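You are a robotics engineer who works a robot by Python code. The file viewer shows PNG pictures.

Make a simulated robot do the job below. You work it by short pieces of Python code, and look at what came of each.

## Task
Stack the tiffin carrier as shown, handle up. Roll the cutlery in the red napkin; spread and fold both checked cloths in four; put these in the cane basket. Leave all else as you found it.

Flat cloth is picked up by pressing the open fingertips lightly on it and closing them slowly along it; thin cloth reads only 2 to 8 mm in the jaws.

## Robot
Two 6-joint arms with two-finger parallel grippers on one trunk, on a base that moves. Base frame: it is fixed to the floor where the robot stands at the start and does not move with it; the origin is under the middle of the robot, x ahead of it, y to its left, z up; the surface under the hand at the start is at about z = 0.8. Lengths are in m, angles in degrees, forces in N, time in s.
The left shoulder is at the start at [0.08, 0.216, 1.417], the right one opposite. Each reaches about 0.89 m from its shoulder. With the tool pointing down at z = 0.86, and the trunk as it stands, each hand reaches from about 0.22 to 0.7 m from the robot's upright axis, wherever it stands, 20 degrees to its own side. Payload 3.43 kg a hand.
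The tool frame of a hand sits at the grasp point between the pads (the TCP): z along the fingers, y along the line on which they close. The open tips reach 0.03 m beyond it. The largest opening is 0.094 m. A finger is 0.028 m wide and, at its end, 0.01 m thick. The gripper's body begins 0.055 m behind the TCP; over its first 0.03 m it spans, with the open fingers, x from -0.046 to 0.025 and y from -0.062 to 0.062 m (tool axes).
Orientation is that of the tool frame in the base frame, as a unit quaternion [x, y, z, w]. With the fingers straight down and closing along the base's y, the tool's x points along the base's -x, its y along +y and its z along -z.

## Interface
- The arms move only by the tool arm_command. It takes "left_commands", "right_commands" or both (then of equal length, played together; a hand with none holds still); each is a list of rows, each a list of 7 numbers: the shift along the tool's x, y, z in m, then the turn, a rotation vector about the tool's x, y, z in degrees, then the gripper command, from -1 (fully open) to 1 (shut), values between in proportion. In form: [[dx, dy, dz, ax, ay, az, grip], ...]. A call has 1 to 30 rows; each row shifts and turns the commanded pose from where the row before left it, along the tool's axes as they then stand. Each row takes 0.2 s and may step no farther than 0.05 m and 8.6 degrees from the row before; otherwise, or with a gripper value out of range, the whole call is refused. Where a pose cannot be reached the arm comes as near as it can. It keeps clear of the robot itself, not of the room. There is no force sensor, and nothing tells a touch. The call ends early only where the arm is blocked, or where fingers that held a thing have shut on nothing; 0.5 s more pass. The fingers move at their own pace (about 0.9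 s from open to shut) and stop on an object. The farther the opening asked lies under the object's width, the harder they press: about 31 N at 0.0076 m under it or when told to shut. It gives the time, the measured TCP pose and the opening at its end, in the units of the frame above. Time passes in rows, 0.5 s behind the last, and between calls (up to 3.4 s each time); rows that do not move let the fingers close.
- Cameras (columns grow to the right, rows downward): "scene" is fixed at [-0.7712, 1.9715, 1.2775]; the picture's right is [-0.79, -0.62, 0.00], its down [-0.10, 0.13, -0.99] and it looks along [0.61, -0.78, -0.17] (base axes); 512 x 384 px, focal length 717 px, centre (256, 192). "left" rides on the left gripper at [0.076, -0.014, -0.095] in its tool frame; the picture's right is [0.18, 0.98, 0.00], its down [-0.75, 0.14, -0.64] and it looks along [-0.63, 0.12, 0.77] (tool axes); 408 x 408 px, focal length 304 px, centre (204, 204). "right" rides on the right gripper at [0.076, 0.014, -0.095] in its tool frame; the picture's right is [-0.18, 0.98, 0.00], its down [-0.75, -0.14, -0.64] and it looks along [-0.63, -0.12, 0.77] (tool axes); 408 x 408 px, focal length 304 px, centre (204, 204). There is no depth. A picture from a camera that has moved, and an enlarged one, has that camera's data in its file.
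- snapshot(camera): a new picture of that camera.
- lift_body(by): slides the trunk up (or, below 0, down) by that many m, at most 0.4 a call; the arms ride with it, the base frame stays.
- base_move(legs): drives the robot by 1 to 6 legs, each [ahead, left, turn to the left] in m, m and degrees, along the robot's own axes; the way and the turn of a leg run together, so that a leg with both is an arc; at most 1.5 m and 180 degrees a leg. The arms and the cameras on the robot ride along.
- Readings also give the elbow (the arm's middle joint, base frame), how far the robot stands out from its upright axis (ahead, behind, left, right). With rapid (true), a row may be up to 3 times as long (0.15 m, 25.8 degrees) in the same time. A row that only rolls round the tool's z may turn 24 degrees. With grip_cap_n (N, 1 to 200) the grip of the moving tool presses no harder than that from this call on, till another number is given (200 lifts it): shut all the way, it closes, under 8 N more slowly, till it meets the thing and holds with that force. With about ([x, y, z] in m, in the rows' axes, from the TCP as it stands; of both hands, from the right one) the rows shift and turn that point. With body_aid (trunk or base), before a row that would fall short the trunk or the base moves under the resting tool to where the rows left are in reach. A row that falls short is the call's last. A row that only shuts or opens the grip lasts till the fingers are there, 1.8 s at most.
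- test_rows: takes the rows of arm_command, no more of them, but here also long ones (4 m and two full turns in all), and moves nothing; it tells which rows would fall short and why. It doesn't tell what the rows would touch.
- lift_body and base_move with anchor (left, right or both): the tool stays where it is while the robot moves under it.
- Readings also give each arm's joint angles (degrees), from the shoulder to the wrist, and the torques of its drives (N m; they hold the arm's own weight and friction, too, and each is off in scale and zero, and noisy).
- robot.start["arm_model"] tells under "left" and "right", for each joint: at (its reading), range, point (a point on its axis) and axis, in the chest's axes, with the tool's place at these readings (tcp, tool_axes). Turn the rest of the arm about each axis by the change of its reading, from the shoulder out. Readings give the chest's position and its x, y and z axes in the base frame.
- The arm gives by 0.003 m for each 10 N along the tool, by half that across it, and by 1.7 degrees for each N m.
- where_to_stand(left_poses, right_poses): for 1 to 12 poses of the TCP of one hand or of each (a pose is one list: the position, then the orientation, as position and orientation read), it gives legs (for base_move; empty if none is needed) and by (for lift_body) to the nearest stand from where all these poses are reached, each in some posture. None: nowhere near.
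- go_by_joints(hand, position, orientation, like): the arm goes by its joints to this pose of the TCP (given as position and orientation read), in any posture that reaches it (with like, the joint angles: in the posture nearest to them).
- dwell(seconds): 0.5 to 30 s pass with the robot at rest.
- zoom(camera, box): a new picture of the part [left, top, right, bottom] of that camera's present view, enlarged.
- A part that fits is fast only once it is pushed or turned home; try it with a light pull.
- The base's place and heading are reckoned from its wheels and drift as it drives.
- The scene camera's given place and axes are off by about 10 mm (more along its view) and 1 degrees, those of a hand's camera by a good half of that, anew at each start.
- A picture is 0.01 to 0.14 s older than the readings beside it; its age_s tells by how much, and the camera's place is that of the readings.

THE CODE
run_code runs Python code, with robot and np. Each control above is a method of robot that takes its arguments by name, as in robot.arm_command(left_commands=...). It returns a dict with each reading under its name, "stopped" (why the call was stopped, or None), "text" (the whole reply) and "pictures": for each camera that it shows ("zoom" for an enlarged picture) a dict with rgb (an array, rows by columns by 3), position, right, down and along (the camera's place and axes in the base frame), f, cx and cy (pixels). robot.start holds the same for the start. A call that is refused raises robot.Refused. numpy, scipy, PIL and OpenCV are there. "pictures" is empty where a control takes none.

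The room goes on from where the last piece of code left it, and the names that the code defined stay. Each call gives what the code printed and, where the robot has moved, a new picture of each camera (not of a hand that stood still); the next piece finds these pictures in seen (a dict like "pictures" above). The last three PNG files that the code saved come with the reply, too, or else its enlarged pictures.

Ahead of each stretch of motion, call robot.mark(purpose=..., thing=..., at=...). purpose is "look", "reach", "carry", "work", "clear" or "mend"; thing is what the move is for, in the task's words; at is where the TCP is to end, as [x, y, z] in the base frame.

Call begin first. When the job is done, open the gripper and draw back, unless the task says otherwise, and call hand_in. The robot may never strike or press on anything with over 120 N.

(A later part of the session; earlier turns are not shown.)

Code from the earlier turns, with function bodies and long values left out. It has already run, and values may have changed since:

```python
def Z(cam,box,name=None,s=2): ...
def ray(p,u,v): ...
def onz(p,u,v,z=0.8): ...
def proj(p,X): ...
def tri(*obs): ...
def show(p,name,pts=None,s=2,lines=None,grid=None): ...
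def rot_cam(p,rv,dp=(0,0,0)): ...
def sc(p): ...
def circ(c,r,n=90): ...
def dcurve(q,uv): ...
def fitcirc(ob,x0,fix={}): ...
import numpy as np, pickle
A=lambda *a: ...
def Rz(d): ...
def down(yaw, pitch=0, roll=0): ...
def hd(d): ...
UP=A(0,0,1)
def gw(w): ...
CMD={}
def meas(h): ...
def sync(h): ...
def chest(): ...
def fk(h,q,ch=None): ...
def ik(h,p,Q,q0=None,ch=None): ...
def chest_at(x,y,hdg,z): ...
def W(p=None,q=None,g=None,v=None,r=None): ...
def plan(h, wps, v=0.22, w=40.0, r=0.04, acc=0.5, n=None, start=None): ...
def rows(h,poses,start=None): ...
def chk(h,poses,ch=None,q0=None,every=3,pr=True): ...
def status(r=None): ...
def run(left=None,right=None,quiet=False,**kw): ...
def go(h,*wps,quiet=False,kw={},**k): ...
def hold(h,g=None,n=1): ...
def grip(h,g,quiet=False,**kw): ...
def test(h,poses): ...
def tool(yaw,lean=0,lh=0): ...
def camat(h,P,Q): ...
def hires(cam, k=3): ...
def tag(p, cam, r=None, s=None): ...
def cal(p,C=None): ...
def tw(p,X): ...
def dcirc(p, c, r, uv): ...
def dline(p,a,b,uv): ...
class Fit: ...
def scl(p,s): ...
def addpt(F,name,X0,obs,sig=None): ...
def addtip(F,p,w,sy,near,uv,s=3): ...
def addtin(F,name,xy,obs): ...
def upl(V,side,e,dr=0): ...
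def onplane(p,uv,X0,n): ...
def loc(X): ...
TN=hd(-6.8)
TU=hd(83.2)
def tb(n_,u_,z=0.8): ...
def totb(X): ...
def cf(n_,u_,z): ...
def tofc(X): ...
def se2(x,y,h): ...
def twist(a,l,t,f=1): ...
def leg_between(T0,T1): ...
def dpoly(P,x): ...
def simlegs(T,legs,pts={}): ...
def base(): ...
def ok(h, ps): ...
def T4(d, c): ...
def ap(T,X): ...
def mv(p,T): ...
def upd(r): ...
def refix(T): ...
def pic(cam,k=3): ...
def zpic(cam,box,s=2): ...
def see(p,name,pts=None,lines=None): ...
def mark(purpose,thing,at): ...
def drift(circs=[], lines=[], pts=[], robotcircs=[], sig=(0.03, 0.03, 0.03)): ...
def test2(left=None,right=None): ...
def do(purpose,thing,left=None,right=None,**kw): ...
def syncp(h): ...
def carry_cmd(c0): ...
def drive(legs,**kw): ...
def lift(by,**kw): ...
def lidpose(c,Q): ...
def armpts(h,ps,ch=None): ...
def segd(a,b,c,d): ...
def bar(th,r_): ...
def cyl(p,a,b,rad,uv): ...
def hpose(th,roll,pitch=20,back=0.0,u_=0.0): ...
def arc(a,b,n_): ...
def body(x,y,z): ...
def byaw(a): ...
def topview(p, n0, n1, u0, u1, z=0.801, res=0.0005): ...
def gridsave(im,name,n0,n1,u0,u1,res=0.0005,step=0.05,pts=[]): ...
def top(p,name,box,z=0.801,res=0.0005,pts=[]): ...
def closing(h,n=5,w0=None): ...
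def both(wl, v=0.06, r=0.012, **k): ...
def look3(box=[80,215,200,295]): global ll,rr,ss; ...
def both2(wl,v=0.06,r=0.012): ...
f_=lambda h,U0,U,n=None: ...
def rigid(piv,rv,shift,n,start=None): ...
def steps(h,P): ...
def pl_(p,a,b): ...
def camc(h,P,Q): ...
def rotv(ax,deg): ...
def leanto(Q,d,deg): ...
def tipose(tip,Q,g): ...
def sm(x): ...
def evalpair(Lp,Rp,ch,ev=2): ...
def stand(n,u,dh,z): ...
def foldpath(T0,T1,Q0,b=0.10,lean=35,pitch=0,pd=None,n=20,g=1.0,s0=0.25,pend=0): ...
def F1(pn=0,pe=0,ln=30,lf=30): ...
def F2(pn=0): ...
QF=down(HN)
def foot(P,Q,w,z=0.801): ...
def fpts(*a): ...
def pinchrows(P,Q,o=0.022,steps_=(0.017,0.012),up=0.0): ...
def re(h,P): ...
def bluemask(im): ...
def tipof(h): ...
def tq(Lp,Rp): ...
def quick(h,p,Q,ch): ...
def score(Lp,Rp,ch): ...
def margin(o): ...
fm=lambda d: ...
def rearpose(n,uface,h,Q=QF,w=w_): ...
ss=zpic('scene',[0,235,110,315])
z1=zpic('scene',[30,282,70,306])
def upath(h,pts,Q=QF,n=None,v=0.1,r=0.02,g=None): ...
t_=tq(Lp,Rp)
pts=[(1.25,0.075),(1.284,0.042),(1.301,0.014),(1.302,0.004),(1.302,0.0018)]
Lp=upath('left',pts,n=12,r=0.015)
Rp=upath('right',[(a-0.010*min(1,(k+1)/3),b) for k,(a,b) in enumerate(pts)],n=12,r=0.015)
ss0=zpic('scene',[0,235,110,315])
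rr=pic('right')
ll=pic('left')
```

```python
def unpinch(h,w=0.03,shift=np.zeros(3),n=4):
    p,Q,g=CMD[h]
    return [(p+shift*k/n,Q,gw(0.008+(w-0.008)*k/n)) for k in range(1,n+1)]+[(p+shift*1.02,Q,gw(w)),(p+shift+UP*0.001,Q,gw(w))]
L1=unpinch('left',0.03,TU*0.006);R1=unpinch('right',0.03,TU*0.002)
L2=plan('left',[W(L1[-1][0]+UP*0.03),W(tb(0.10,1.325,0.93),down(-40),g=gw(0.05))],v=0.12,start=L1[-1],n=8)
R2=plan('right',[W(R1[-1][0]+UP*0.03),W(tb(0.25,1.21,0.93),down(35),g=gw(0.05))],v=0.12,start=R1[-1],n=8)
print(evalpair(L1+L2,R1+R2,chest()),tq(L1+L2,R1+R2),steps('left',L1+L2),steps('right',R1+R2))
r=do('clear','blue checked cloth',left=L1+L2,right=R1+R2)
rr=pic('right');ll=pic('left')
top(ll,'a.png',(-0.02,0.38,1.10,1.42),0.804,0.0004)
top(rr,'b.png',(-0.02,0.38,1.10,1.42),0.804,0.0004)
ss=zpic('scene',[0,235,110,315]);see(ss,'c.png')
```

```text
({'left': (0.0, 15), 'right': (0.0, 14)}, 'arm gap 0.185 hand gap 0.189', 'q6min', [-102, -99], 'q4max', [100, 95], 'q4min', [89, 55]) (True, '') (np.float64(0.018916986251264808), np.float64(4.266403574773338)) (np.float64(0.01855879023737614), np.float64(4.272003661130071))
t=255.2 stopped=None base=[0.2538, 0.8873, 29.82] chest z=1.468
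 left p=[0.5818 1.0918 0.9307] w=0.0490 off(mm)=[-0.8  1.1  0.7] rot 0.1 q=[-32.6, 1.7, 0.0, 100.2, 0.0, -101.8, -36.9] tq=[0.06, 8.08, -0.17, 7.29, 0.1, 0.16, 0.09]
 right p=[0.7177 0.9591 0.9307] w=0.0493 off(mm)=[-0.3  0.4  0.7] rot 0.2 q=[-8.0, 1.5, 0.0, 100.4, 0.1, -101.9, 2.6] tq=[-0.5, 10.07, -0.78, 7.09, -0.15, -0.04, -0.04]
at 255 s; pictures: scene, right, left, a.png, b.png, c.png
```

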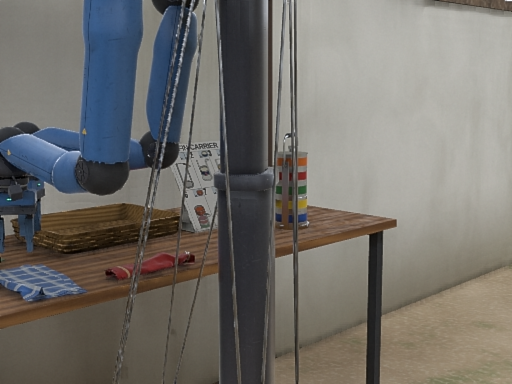

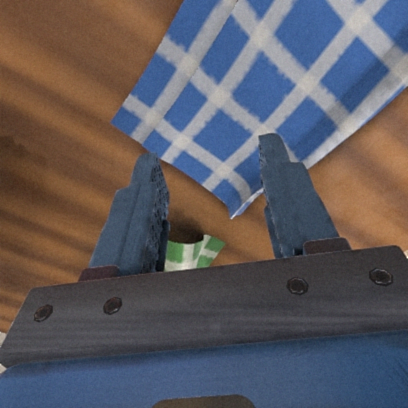

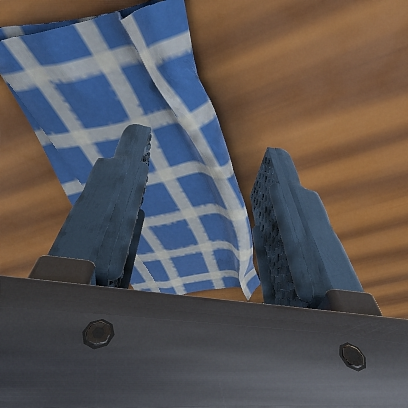

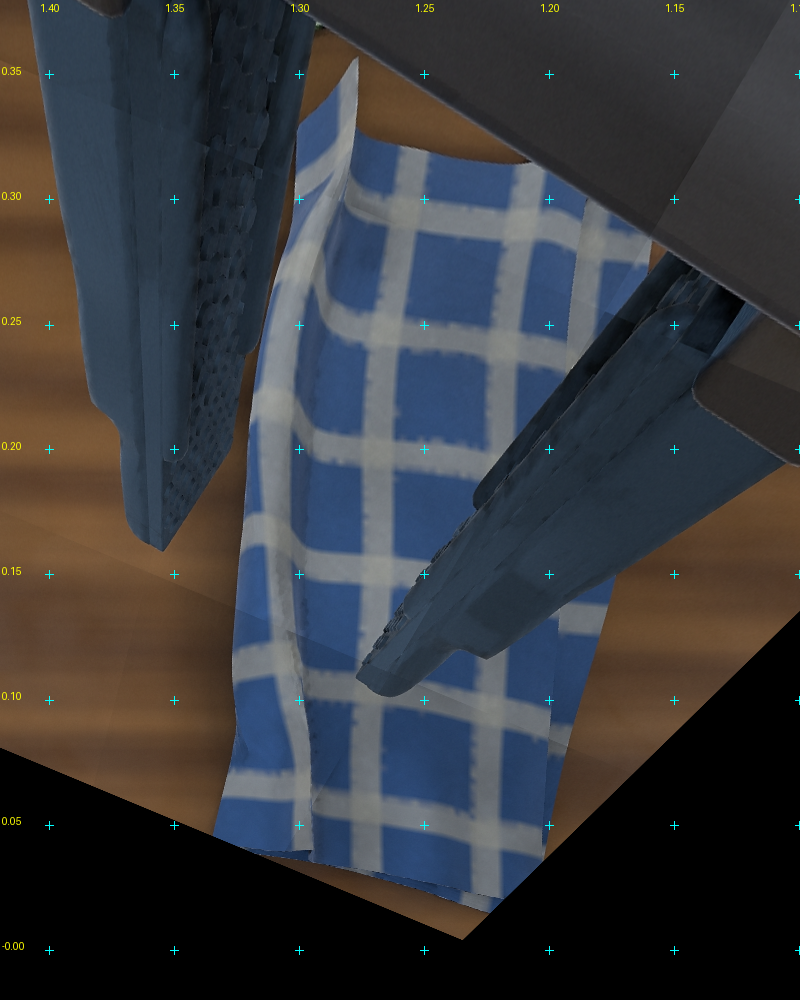

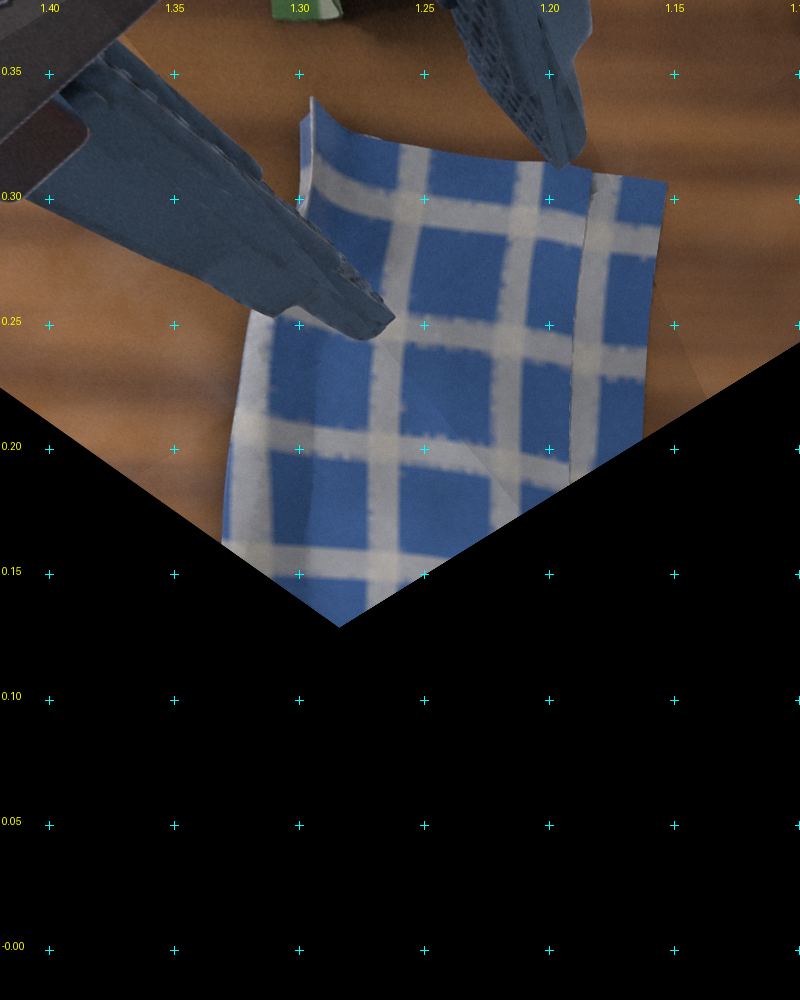

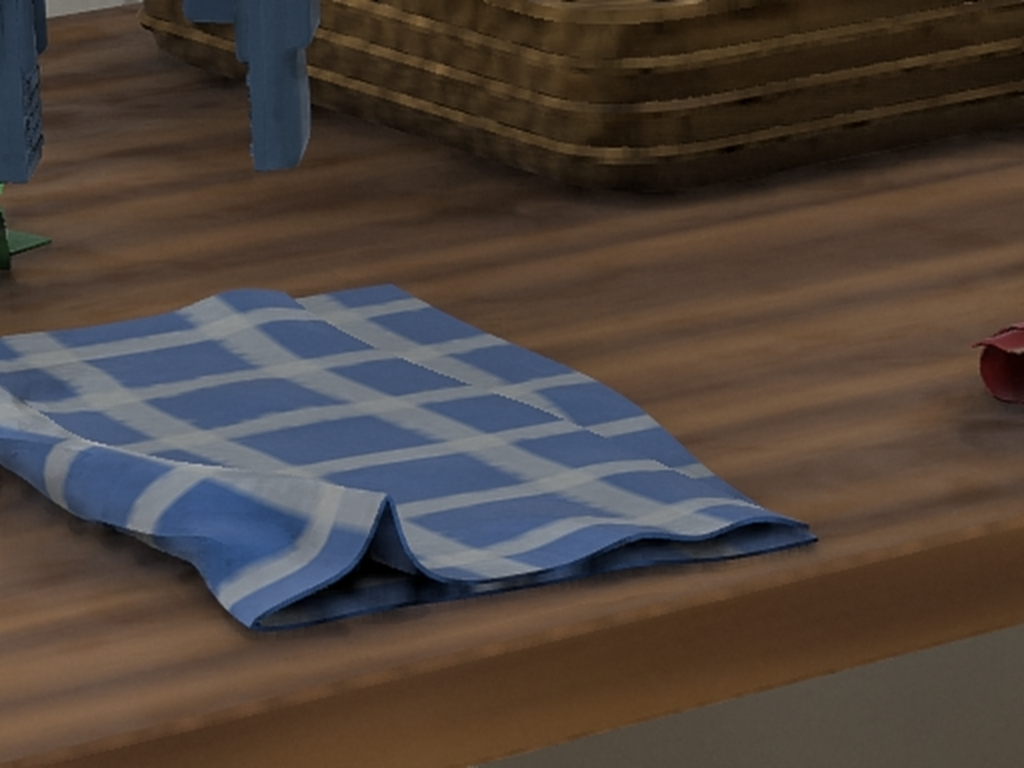

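```python
QL2=down(-96.8-8);QR2=down(83.2-8)
PL=tb(0.181,1.309,0.8322);PR=tb(0.159,1.179,0.830)
Lp=plan('left',[W(PL+UP*0.06,QL2,g=gw(0.046)),W(PL+UP*0.04)],v=0.15,r=0.015)
Rp=plan('right',[W(PR+UP*0.05,QR2,g=gw(0.044)),W(PR+UP*0.03)],v=0.15,r=0.015,n=len(Lp))
print(len(Lp),evalpair(Lp,Rp,chest()),tq(Lp,Rp),steps('left',Lp),steps('right',Rp))
r=do('reach','blue checked cloth',left=Lp,right=Rp)
rr=pic('right');ll=pic('left')
top(ll,'a.png',(0.06,0.30,1.22,1.40),0.804,0.00025,pts=fpts(PL,QL2,0.046))
top(rr,'b.png',(0.04,0.28,1.10,1.28),0.802,0.00025,pts=fpts(PR,QR2,0.044))
```

```text
14 ({'left': (0.0, 0), 'right': (0.0, 13)}, 'arm gap 0.129 hand gap 0.129', 'q6min', [-101, -102], 'q4max', [99, 105], 'q4min', [72, 100]) (True, '') (np.float64(0.012462875746001502), np.float64(5.361745477584123)) (np.float64(0.012632009728185047), np.float64(3.604549959144553))
t=258.3 stopped=None base=[0.2538, 0.8873, 29.82] chest z=1.468
 left p=[0.6607 1.0666 0.8731] w=0.0459 off(mm)=[-0.5  1.4  0.9] rot 0.3 q=[-35.3, 15.4, 0.0, 72.3, -0.1, -87.9, -98.8] tq=[-0.26, 12.78, -0.13, 6.8, 0.16, 0.26, 0.08]
 right p=[0.6236 0.9389 0.8599] w=0.0432 off(mm)=[-0.3  0.2 -0.1] rot 0.3 q=[-16.4, -11.5, 0.0, 100.9, 0.2, -89.4, -29.0] tq=[-0.25, 4.75, -1.27, 7.26, -0.01, 0.18, -0.04]
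at 258 s; pictures: scene, right, left, a.png, b.png
```

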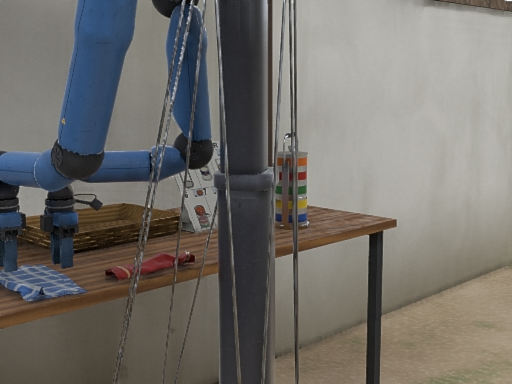

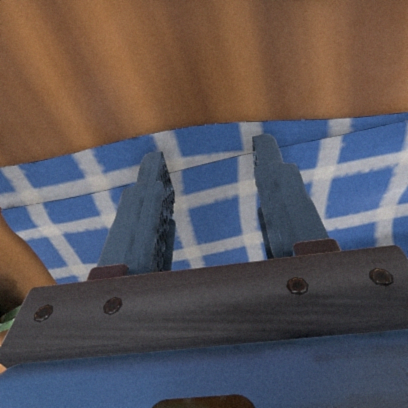

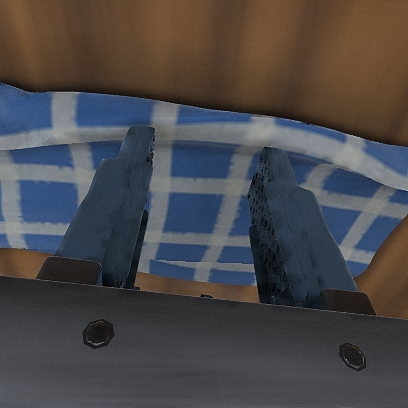

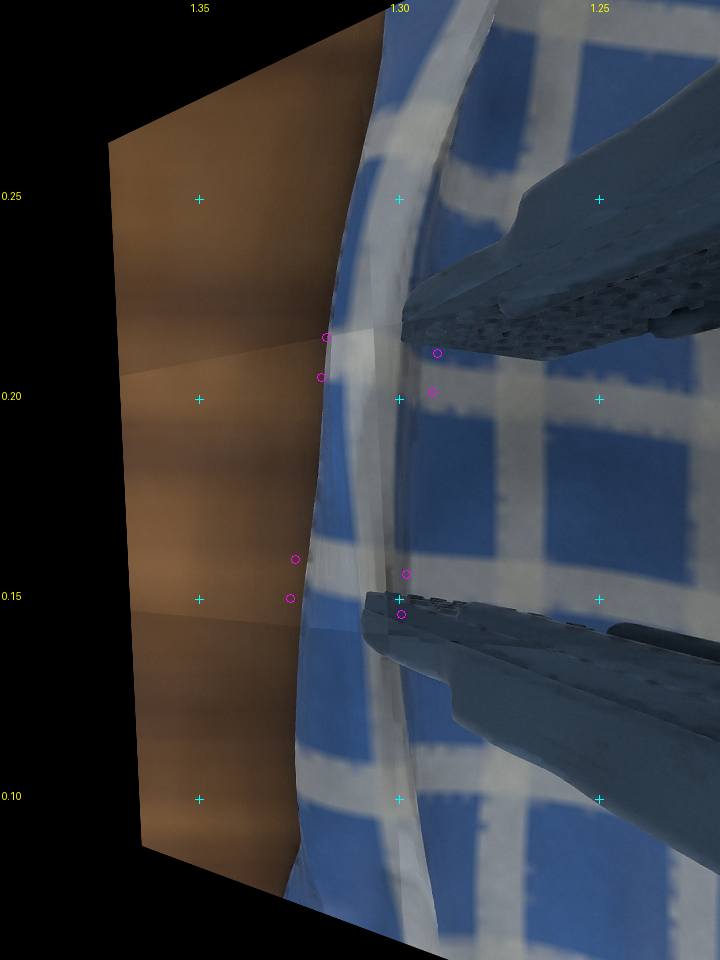

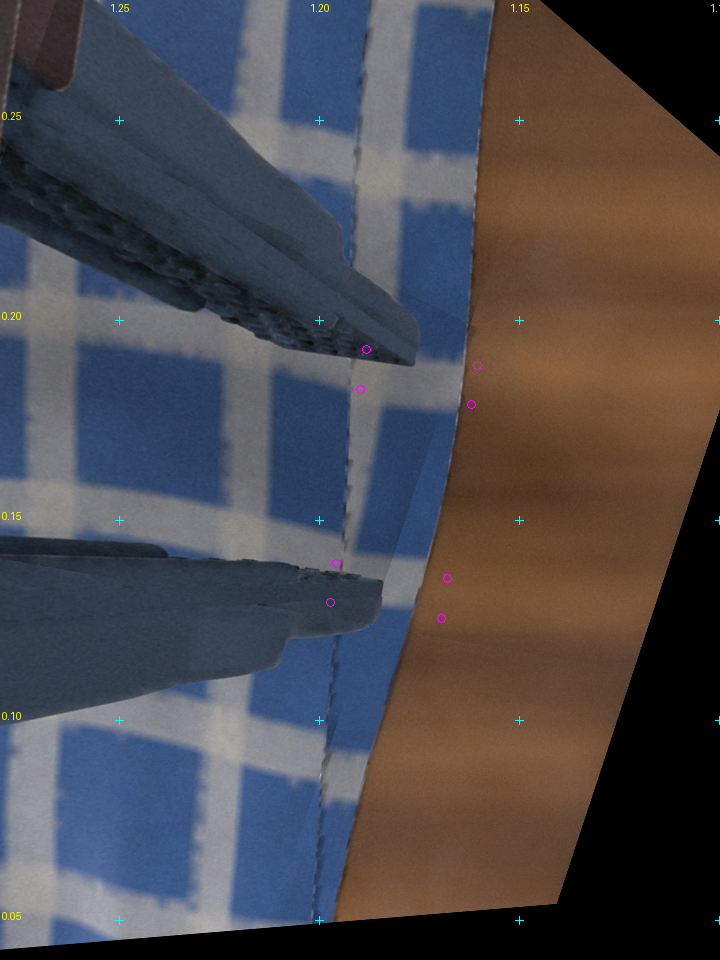

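```python
PL=tb(0.183,1.309,0.8322);PR=tb(0.1595,1.175,0.830)
Lp=plan('left',[W(PL+UP*0.008),W(PL,v=0.03)],v=0.08,n=5)
Rp=plan('right',[W(PR+UP*0.008),W(PR,v=0.03)],v=0.08,n=5)
r=do('reach','blue checked cloth',left=Lp,right=Rp)
r=do('reach','blue checked cloth',left=hold('left',1.0,2),right=hold('right',1.0,2),grip_cap_n=7)
look3([0,235,110,315])
```

```text
t=259.6 stopped=None base=[0.2538, 0.8873, 29.82] chest z=1.468
 left p=[0.6616 1.0662 0.833 ] w=0.0459 off(mm)=[-1.6  1.2  0.8] rot 0.3 q=[-35.3, 17.4, 0.0, 61.9, -0.1, -79.6, -98.7] tq=[0.07, 12.93, -0.13, 7.2, 0.11, 0.19, 0.03]
 right p=[0.6237 0.9353 0.8316] w=0.0432 off(mm)=[-0.3  0.6  1.6] rot 0.3 q=[-15.9, -11.1, 0.0, 95.4, 0.2, -84.2, -29.5] tq=[-0.32, 5.36, -1.13, 6.41, -0.03, 0.34, -0.01]
t=262.9 stopped=None base=[0.2538, 0.8873, 29.82] chest z=1.468
 left p=[0.6626 1.0656 0.8343] w=0.0082 off(mm)=[-0.6  0.6  2.1] rot 0.3 q=[-35.4, 17.3, 0.0, 62.3, -0.1, -79.4, -98.7] tq=[0.1, 11.13, 0.01, 6.26, 0.09, 0.16, 0.05]
 right p=[0.6238 0.9354 0.8315] w=0.0027 off(mm)=[-0.2  0.7  1.5] rot 0.4 q=[-15.9, -11.1, 0.0, 95.4, 0.1, -84.0, -29.5] tq=[-0.49, 5.79, -0.55, 6.43, -0.12, 0.1, -0.01]
at 263 s; pictures: scene, right, left, a.png, b.png, c.png
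```

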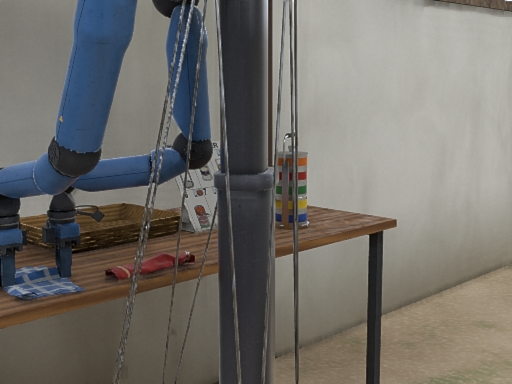

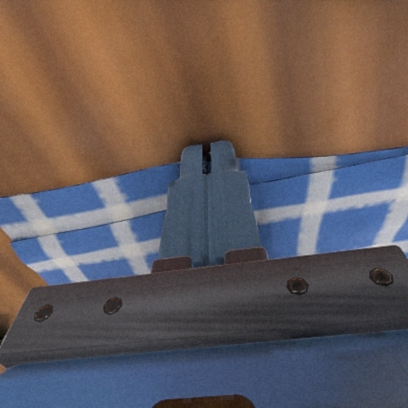

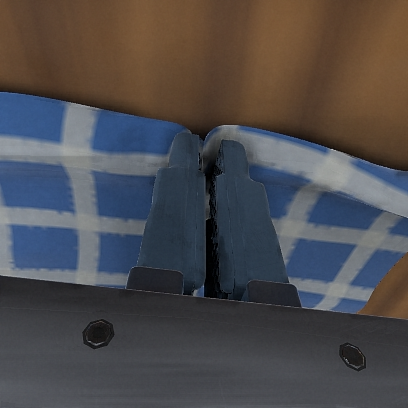

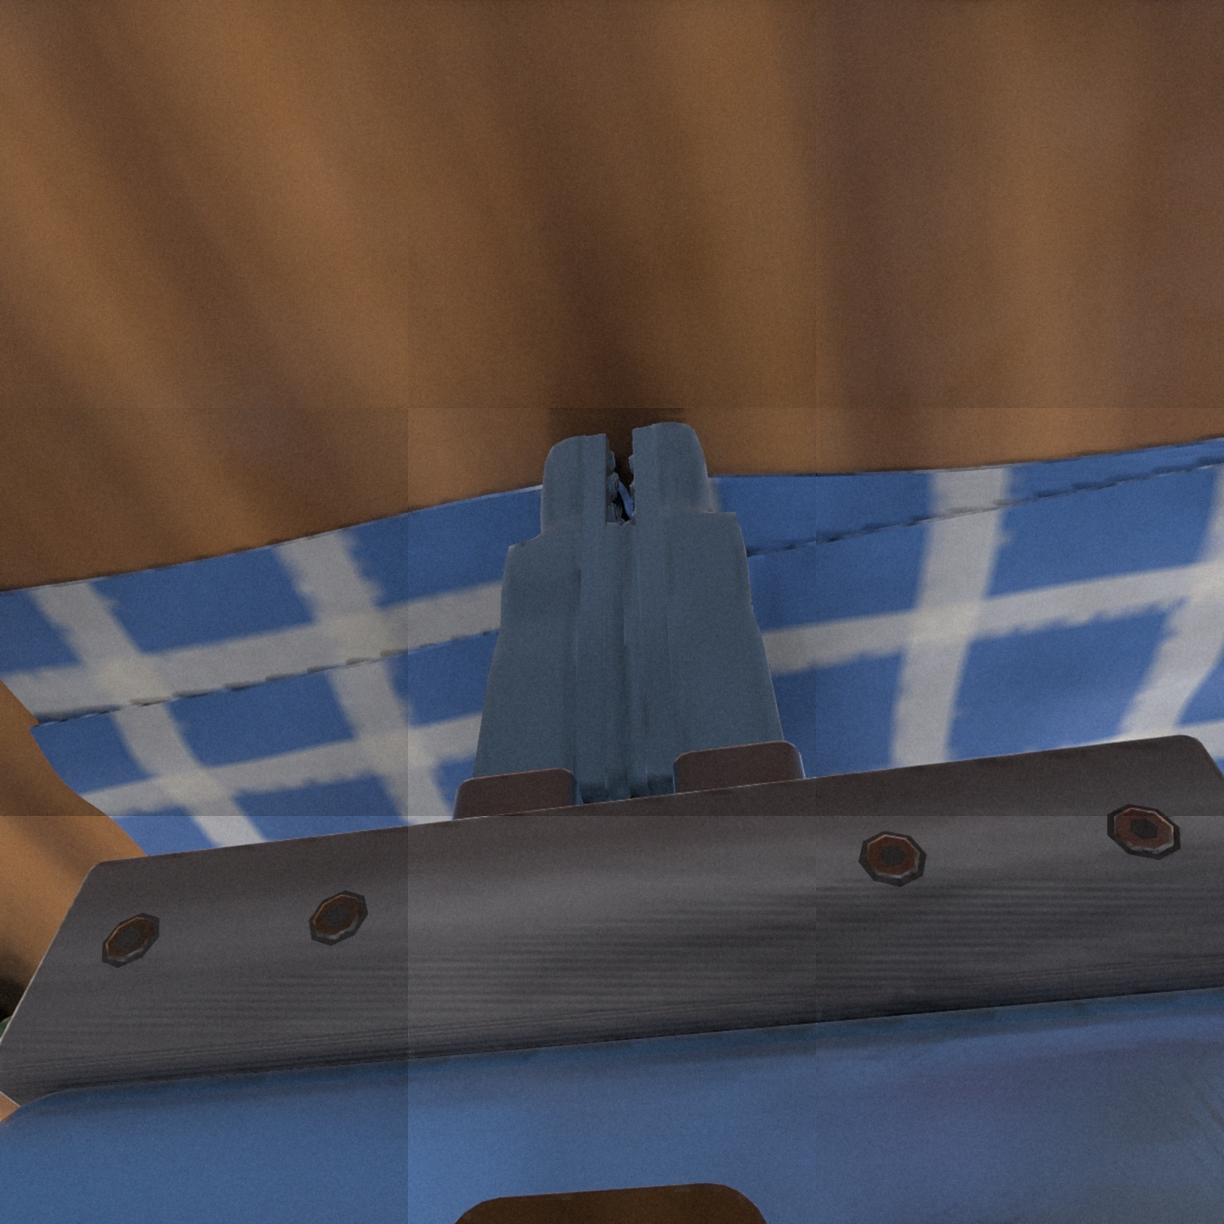

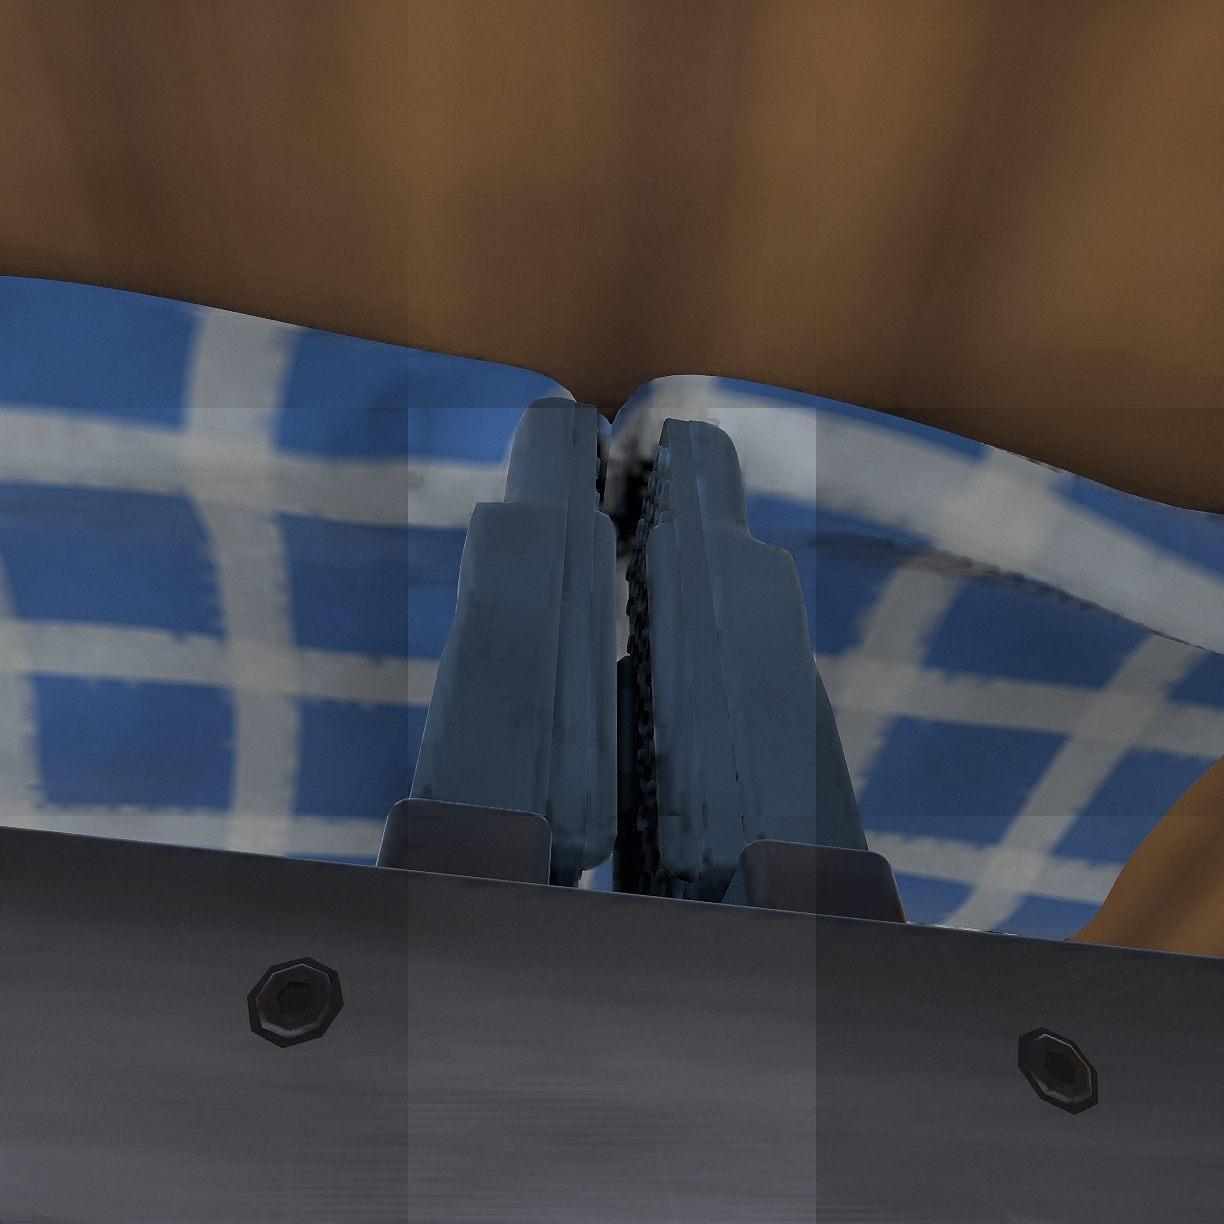

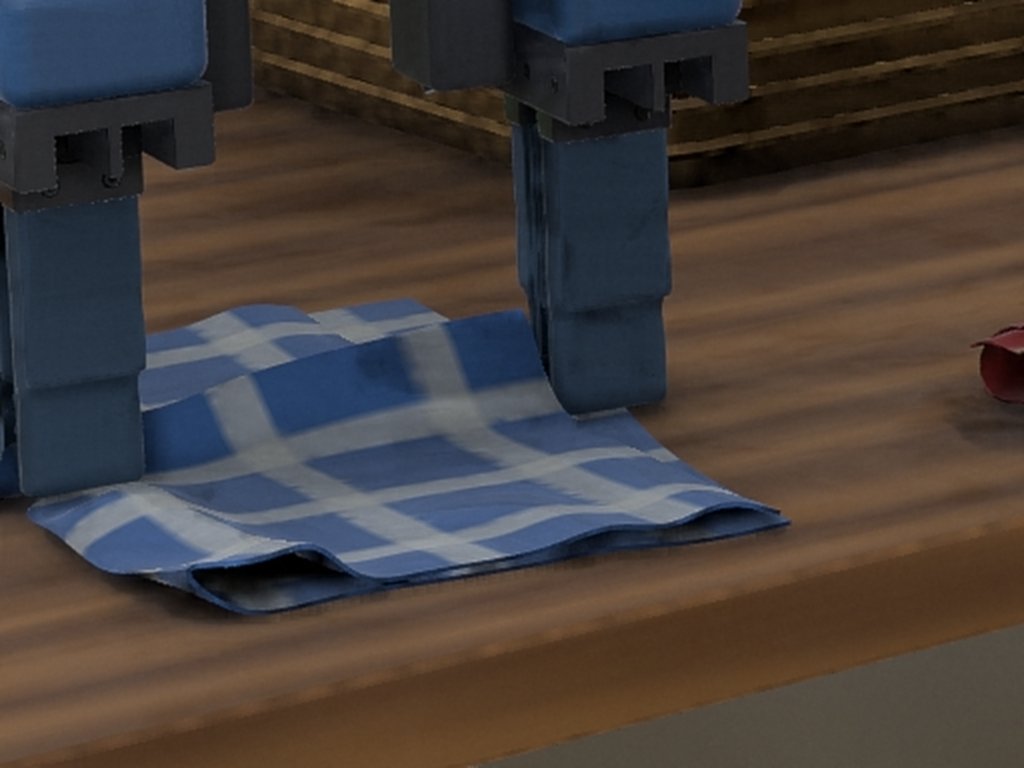

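```python
SP=np.linalg.norm((PL-PR)[:2]); print(SP)
def pair(c,ang,h,sp,lean=0,ld=None,yawoff=0,g=None,v=None,r=None):
    "tips of both hands about centre c=(n,u); ang turns the pair (deg, + = ccw from above); returns two waypoints"
    Rr=Rz(ang); b=Rr.apply(TU); C=tb(c[0],c[1],0.8+h); out=[]
    for s,yw in((1,-96.8),(-1,83.2)):
        Q=down(yw+ang+yawoff*s)
        if lean: Q=leanto(Q,Rr.apply(TN) if ld is None else ld,lean)
        out.append(W(tipose(C+b*s*sp/2,Q,0)[0],Q,g=g,v=v,r=r))
    return out
def pairplan(ws,v=0.12,r=0.02,n=None,w=35,start=None):
    f=lambda i,h,n:plan(h,[x[i] for x in ws],v=v,r=r,n=n,w=w,start=None if start is None else start[i])
    if n is None: n=max(len(f(0,'left',None)),len(f(1,'right',None)))
    return f(0,'left',n),f(1,'right',n)
Lp,Rp=pairplan([pair((0.171,1.242),-9,0.03,SP),pair((0.168,1.245),0,0.155,SP+0.001,lean=6)],v=0.09)
t_=tq(Lp,Rp);print(len(Lp),evalpair(Lp,Rp,chest()),t_)
if t_[0]:
    r=do('work','blue checked cloth',left=Lp,right=Rp,grip_cap_n=20)
    look3([0,205,130,305])
```

```text
0.13604502931015144
10 ({'left': (0.0, 0), 'right': (0.0, 8)}, 'arm gap 0.134 hand gap 0.136', 'q6min', [-104, -108], 'q4max', [100, 123], 'q4min', [64, 97]) (True, '')
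t=265.3 stopped=None base=[0.2538, 0.8873, 29.82] chest z=1.468
 left p=[0.6448 1.0728 0.9862] w=0.0037 off(mm)=[-0.9  1.2  1.4] rot 0.3 q=[-34.5, 9.9, 0.0, 100.0, 0.3, -104.2, -91.8] tq=[0.23, 11.1, -0.29, 7.17, 0.06, 0.37, 0.05]
 right p=[0.6293 0.9362 0.9851] w=0.0027 off(mm)=[-0.2  0.7  0.3] rot 0.2 q=[-19.0, -11.8, 0.0, 123.6, -5.3, -108.4, -36.5] tq=[0.0, 4.94, -0.91, 8.07, -0.12, 0.21, -0.02]
at 266 s; pictures: scene, right, left, a.png, b.png, c.png
```

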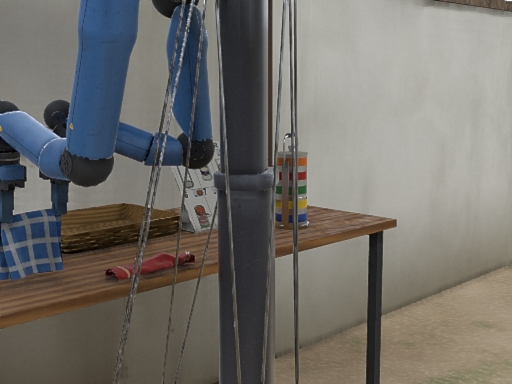

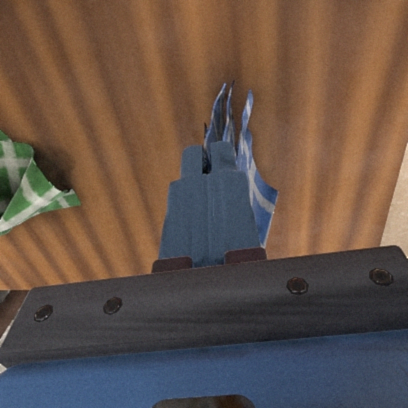

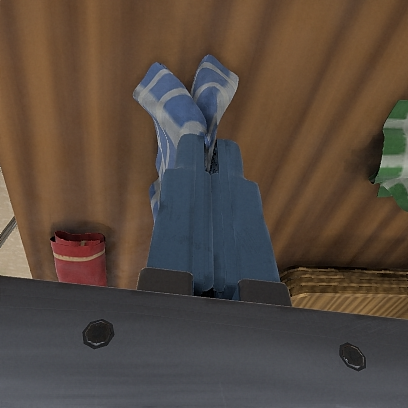

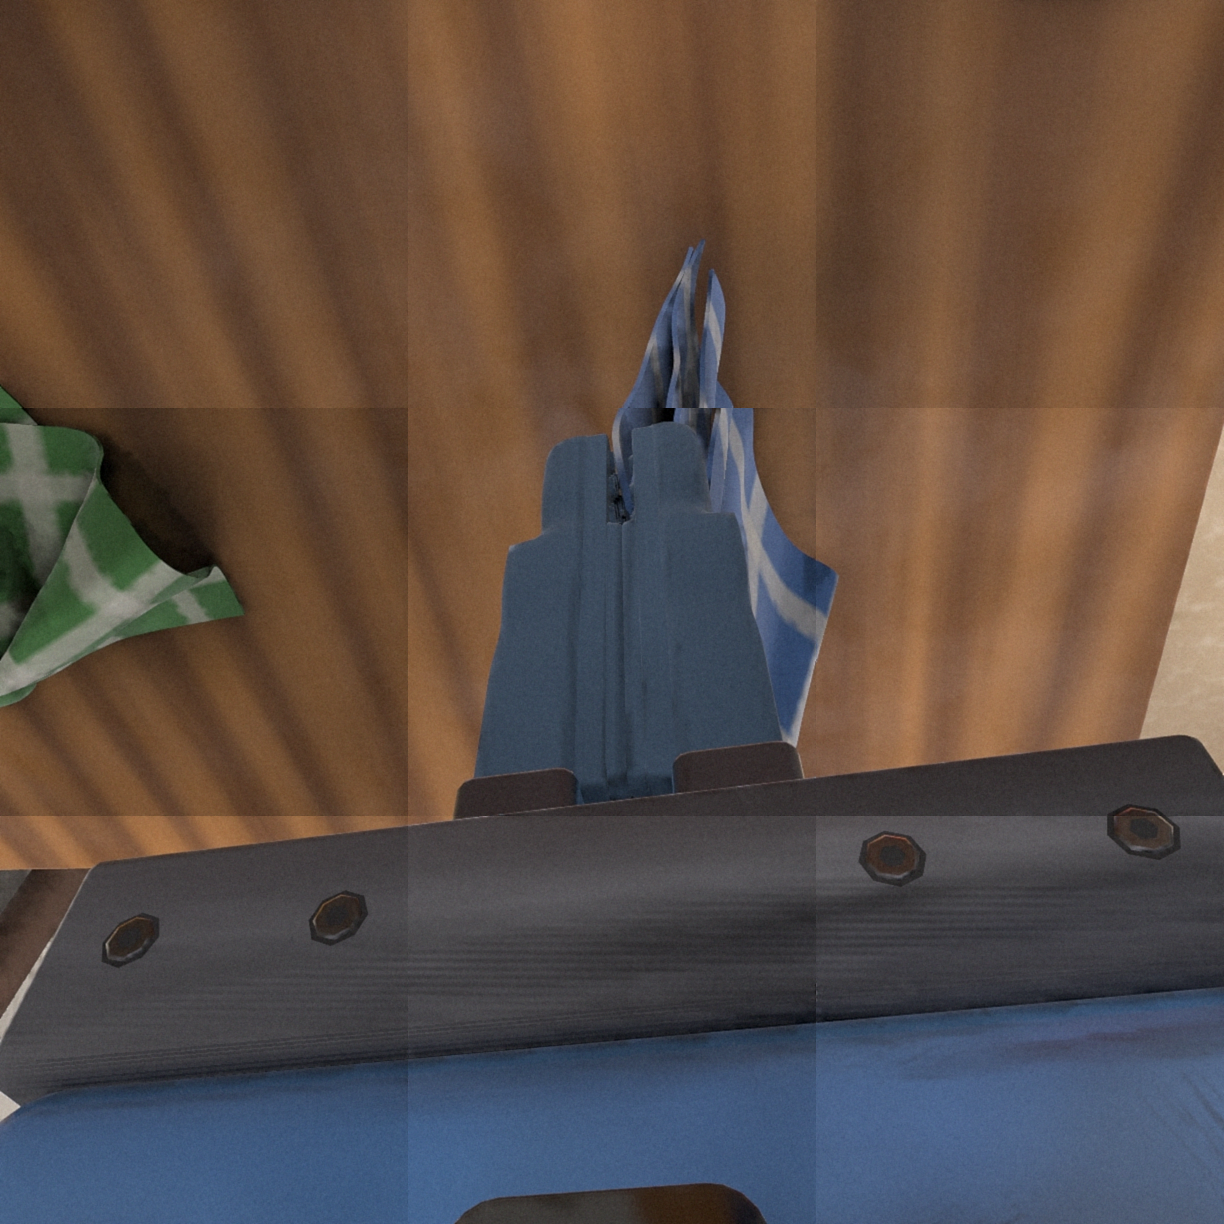

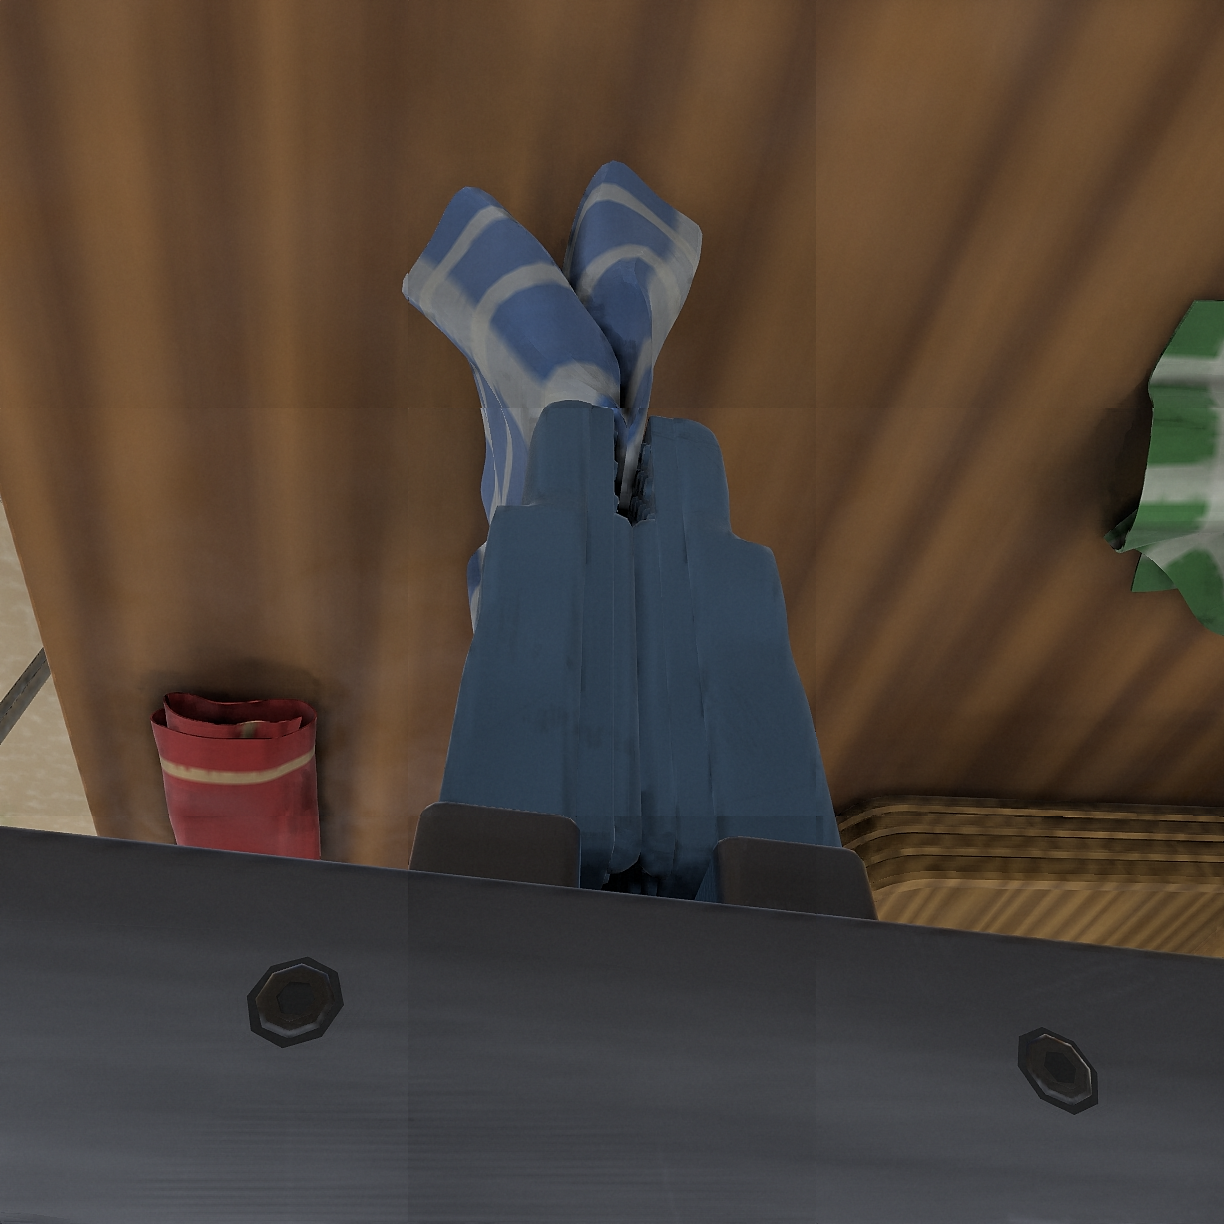

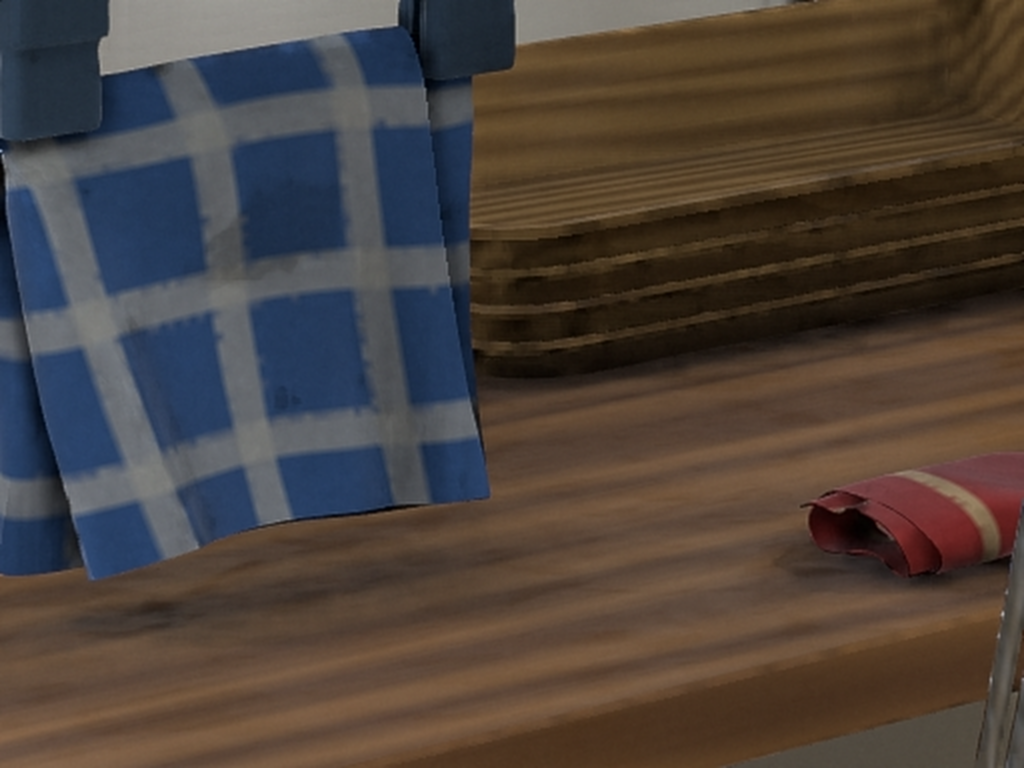

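```python
ws=[pair((0.152,1.245),0,0.137,SP,lean=6),pair((0.095,1.245),0,0.078,SP,lean=6),pair((0.035,1.245),0,0.03,SP,lean=6),pair((0.003,1.245),0,0.011,SP,lean=6)]
Lp,Rp=pairplan(ws,v=0.09)
t_=tq(Lp,Rp);print(len(Lp),evalpair(Lp,Rp,chest()),t_)
if t_[0]:
    r=do('work','blue checked cloth',left=Lp,right=Rp)
    look3([0,235,110,325])
```

```text
13 ({'left': (0.0, 4), 'right': (0.0, 10)}, 'arm gap 0.136 hand gap 0.136', 'q6min', [-102, -107], 'q4max', [102, 123], 'q4min', [100, 104]) (True, '')
t=271.2 stopped=None base=[0.2538, 0.8873, 29.82] chest z=1.468
 left p=[0.4813 1.0918 0.8428] w=0.0037 off(mm)=[-0.5  1.2  2. ] rot 0.3 q=[-33.3, -16.6, 0.0, 101.8, 0.5, -79.4, -93.3] tq=[0.19, 2.79, -0.3, 6.37, -0.07, 0.1, 0.1]
 right p=[0.4653 0.9555 0.8414] w=0.0027 off(mm)=[-0.4 -0.1  0.6] rot 0.1 q=[-56.5, -20.0, 0.0, 104.1, -6.2, -84.5, 3.5] tq=[0.2, 3.28, -1.12, 7.17, -0.06, 0.02, 0.06]
at 271 s; pictures: scene, right, left, a.png, b.png, c.png
```

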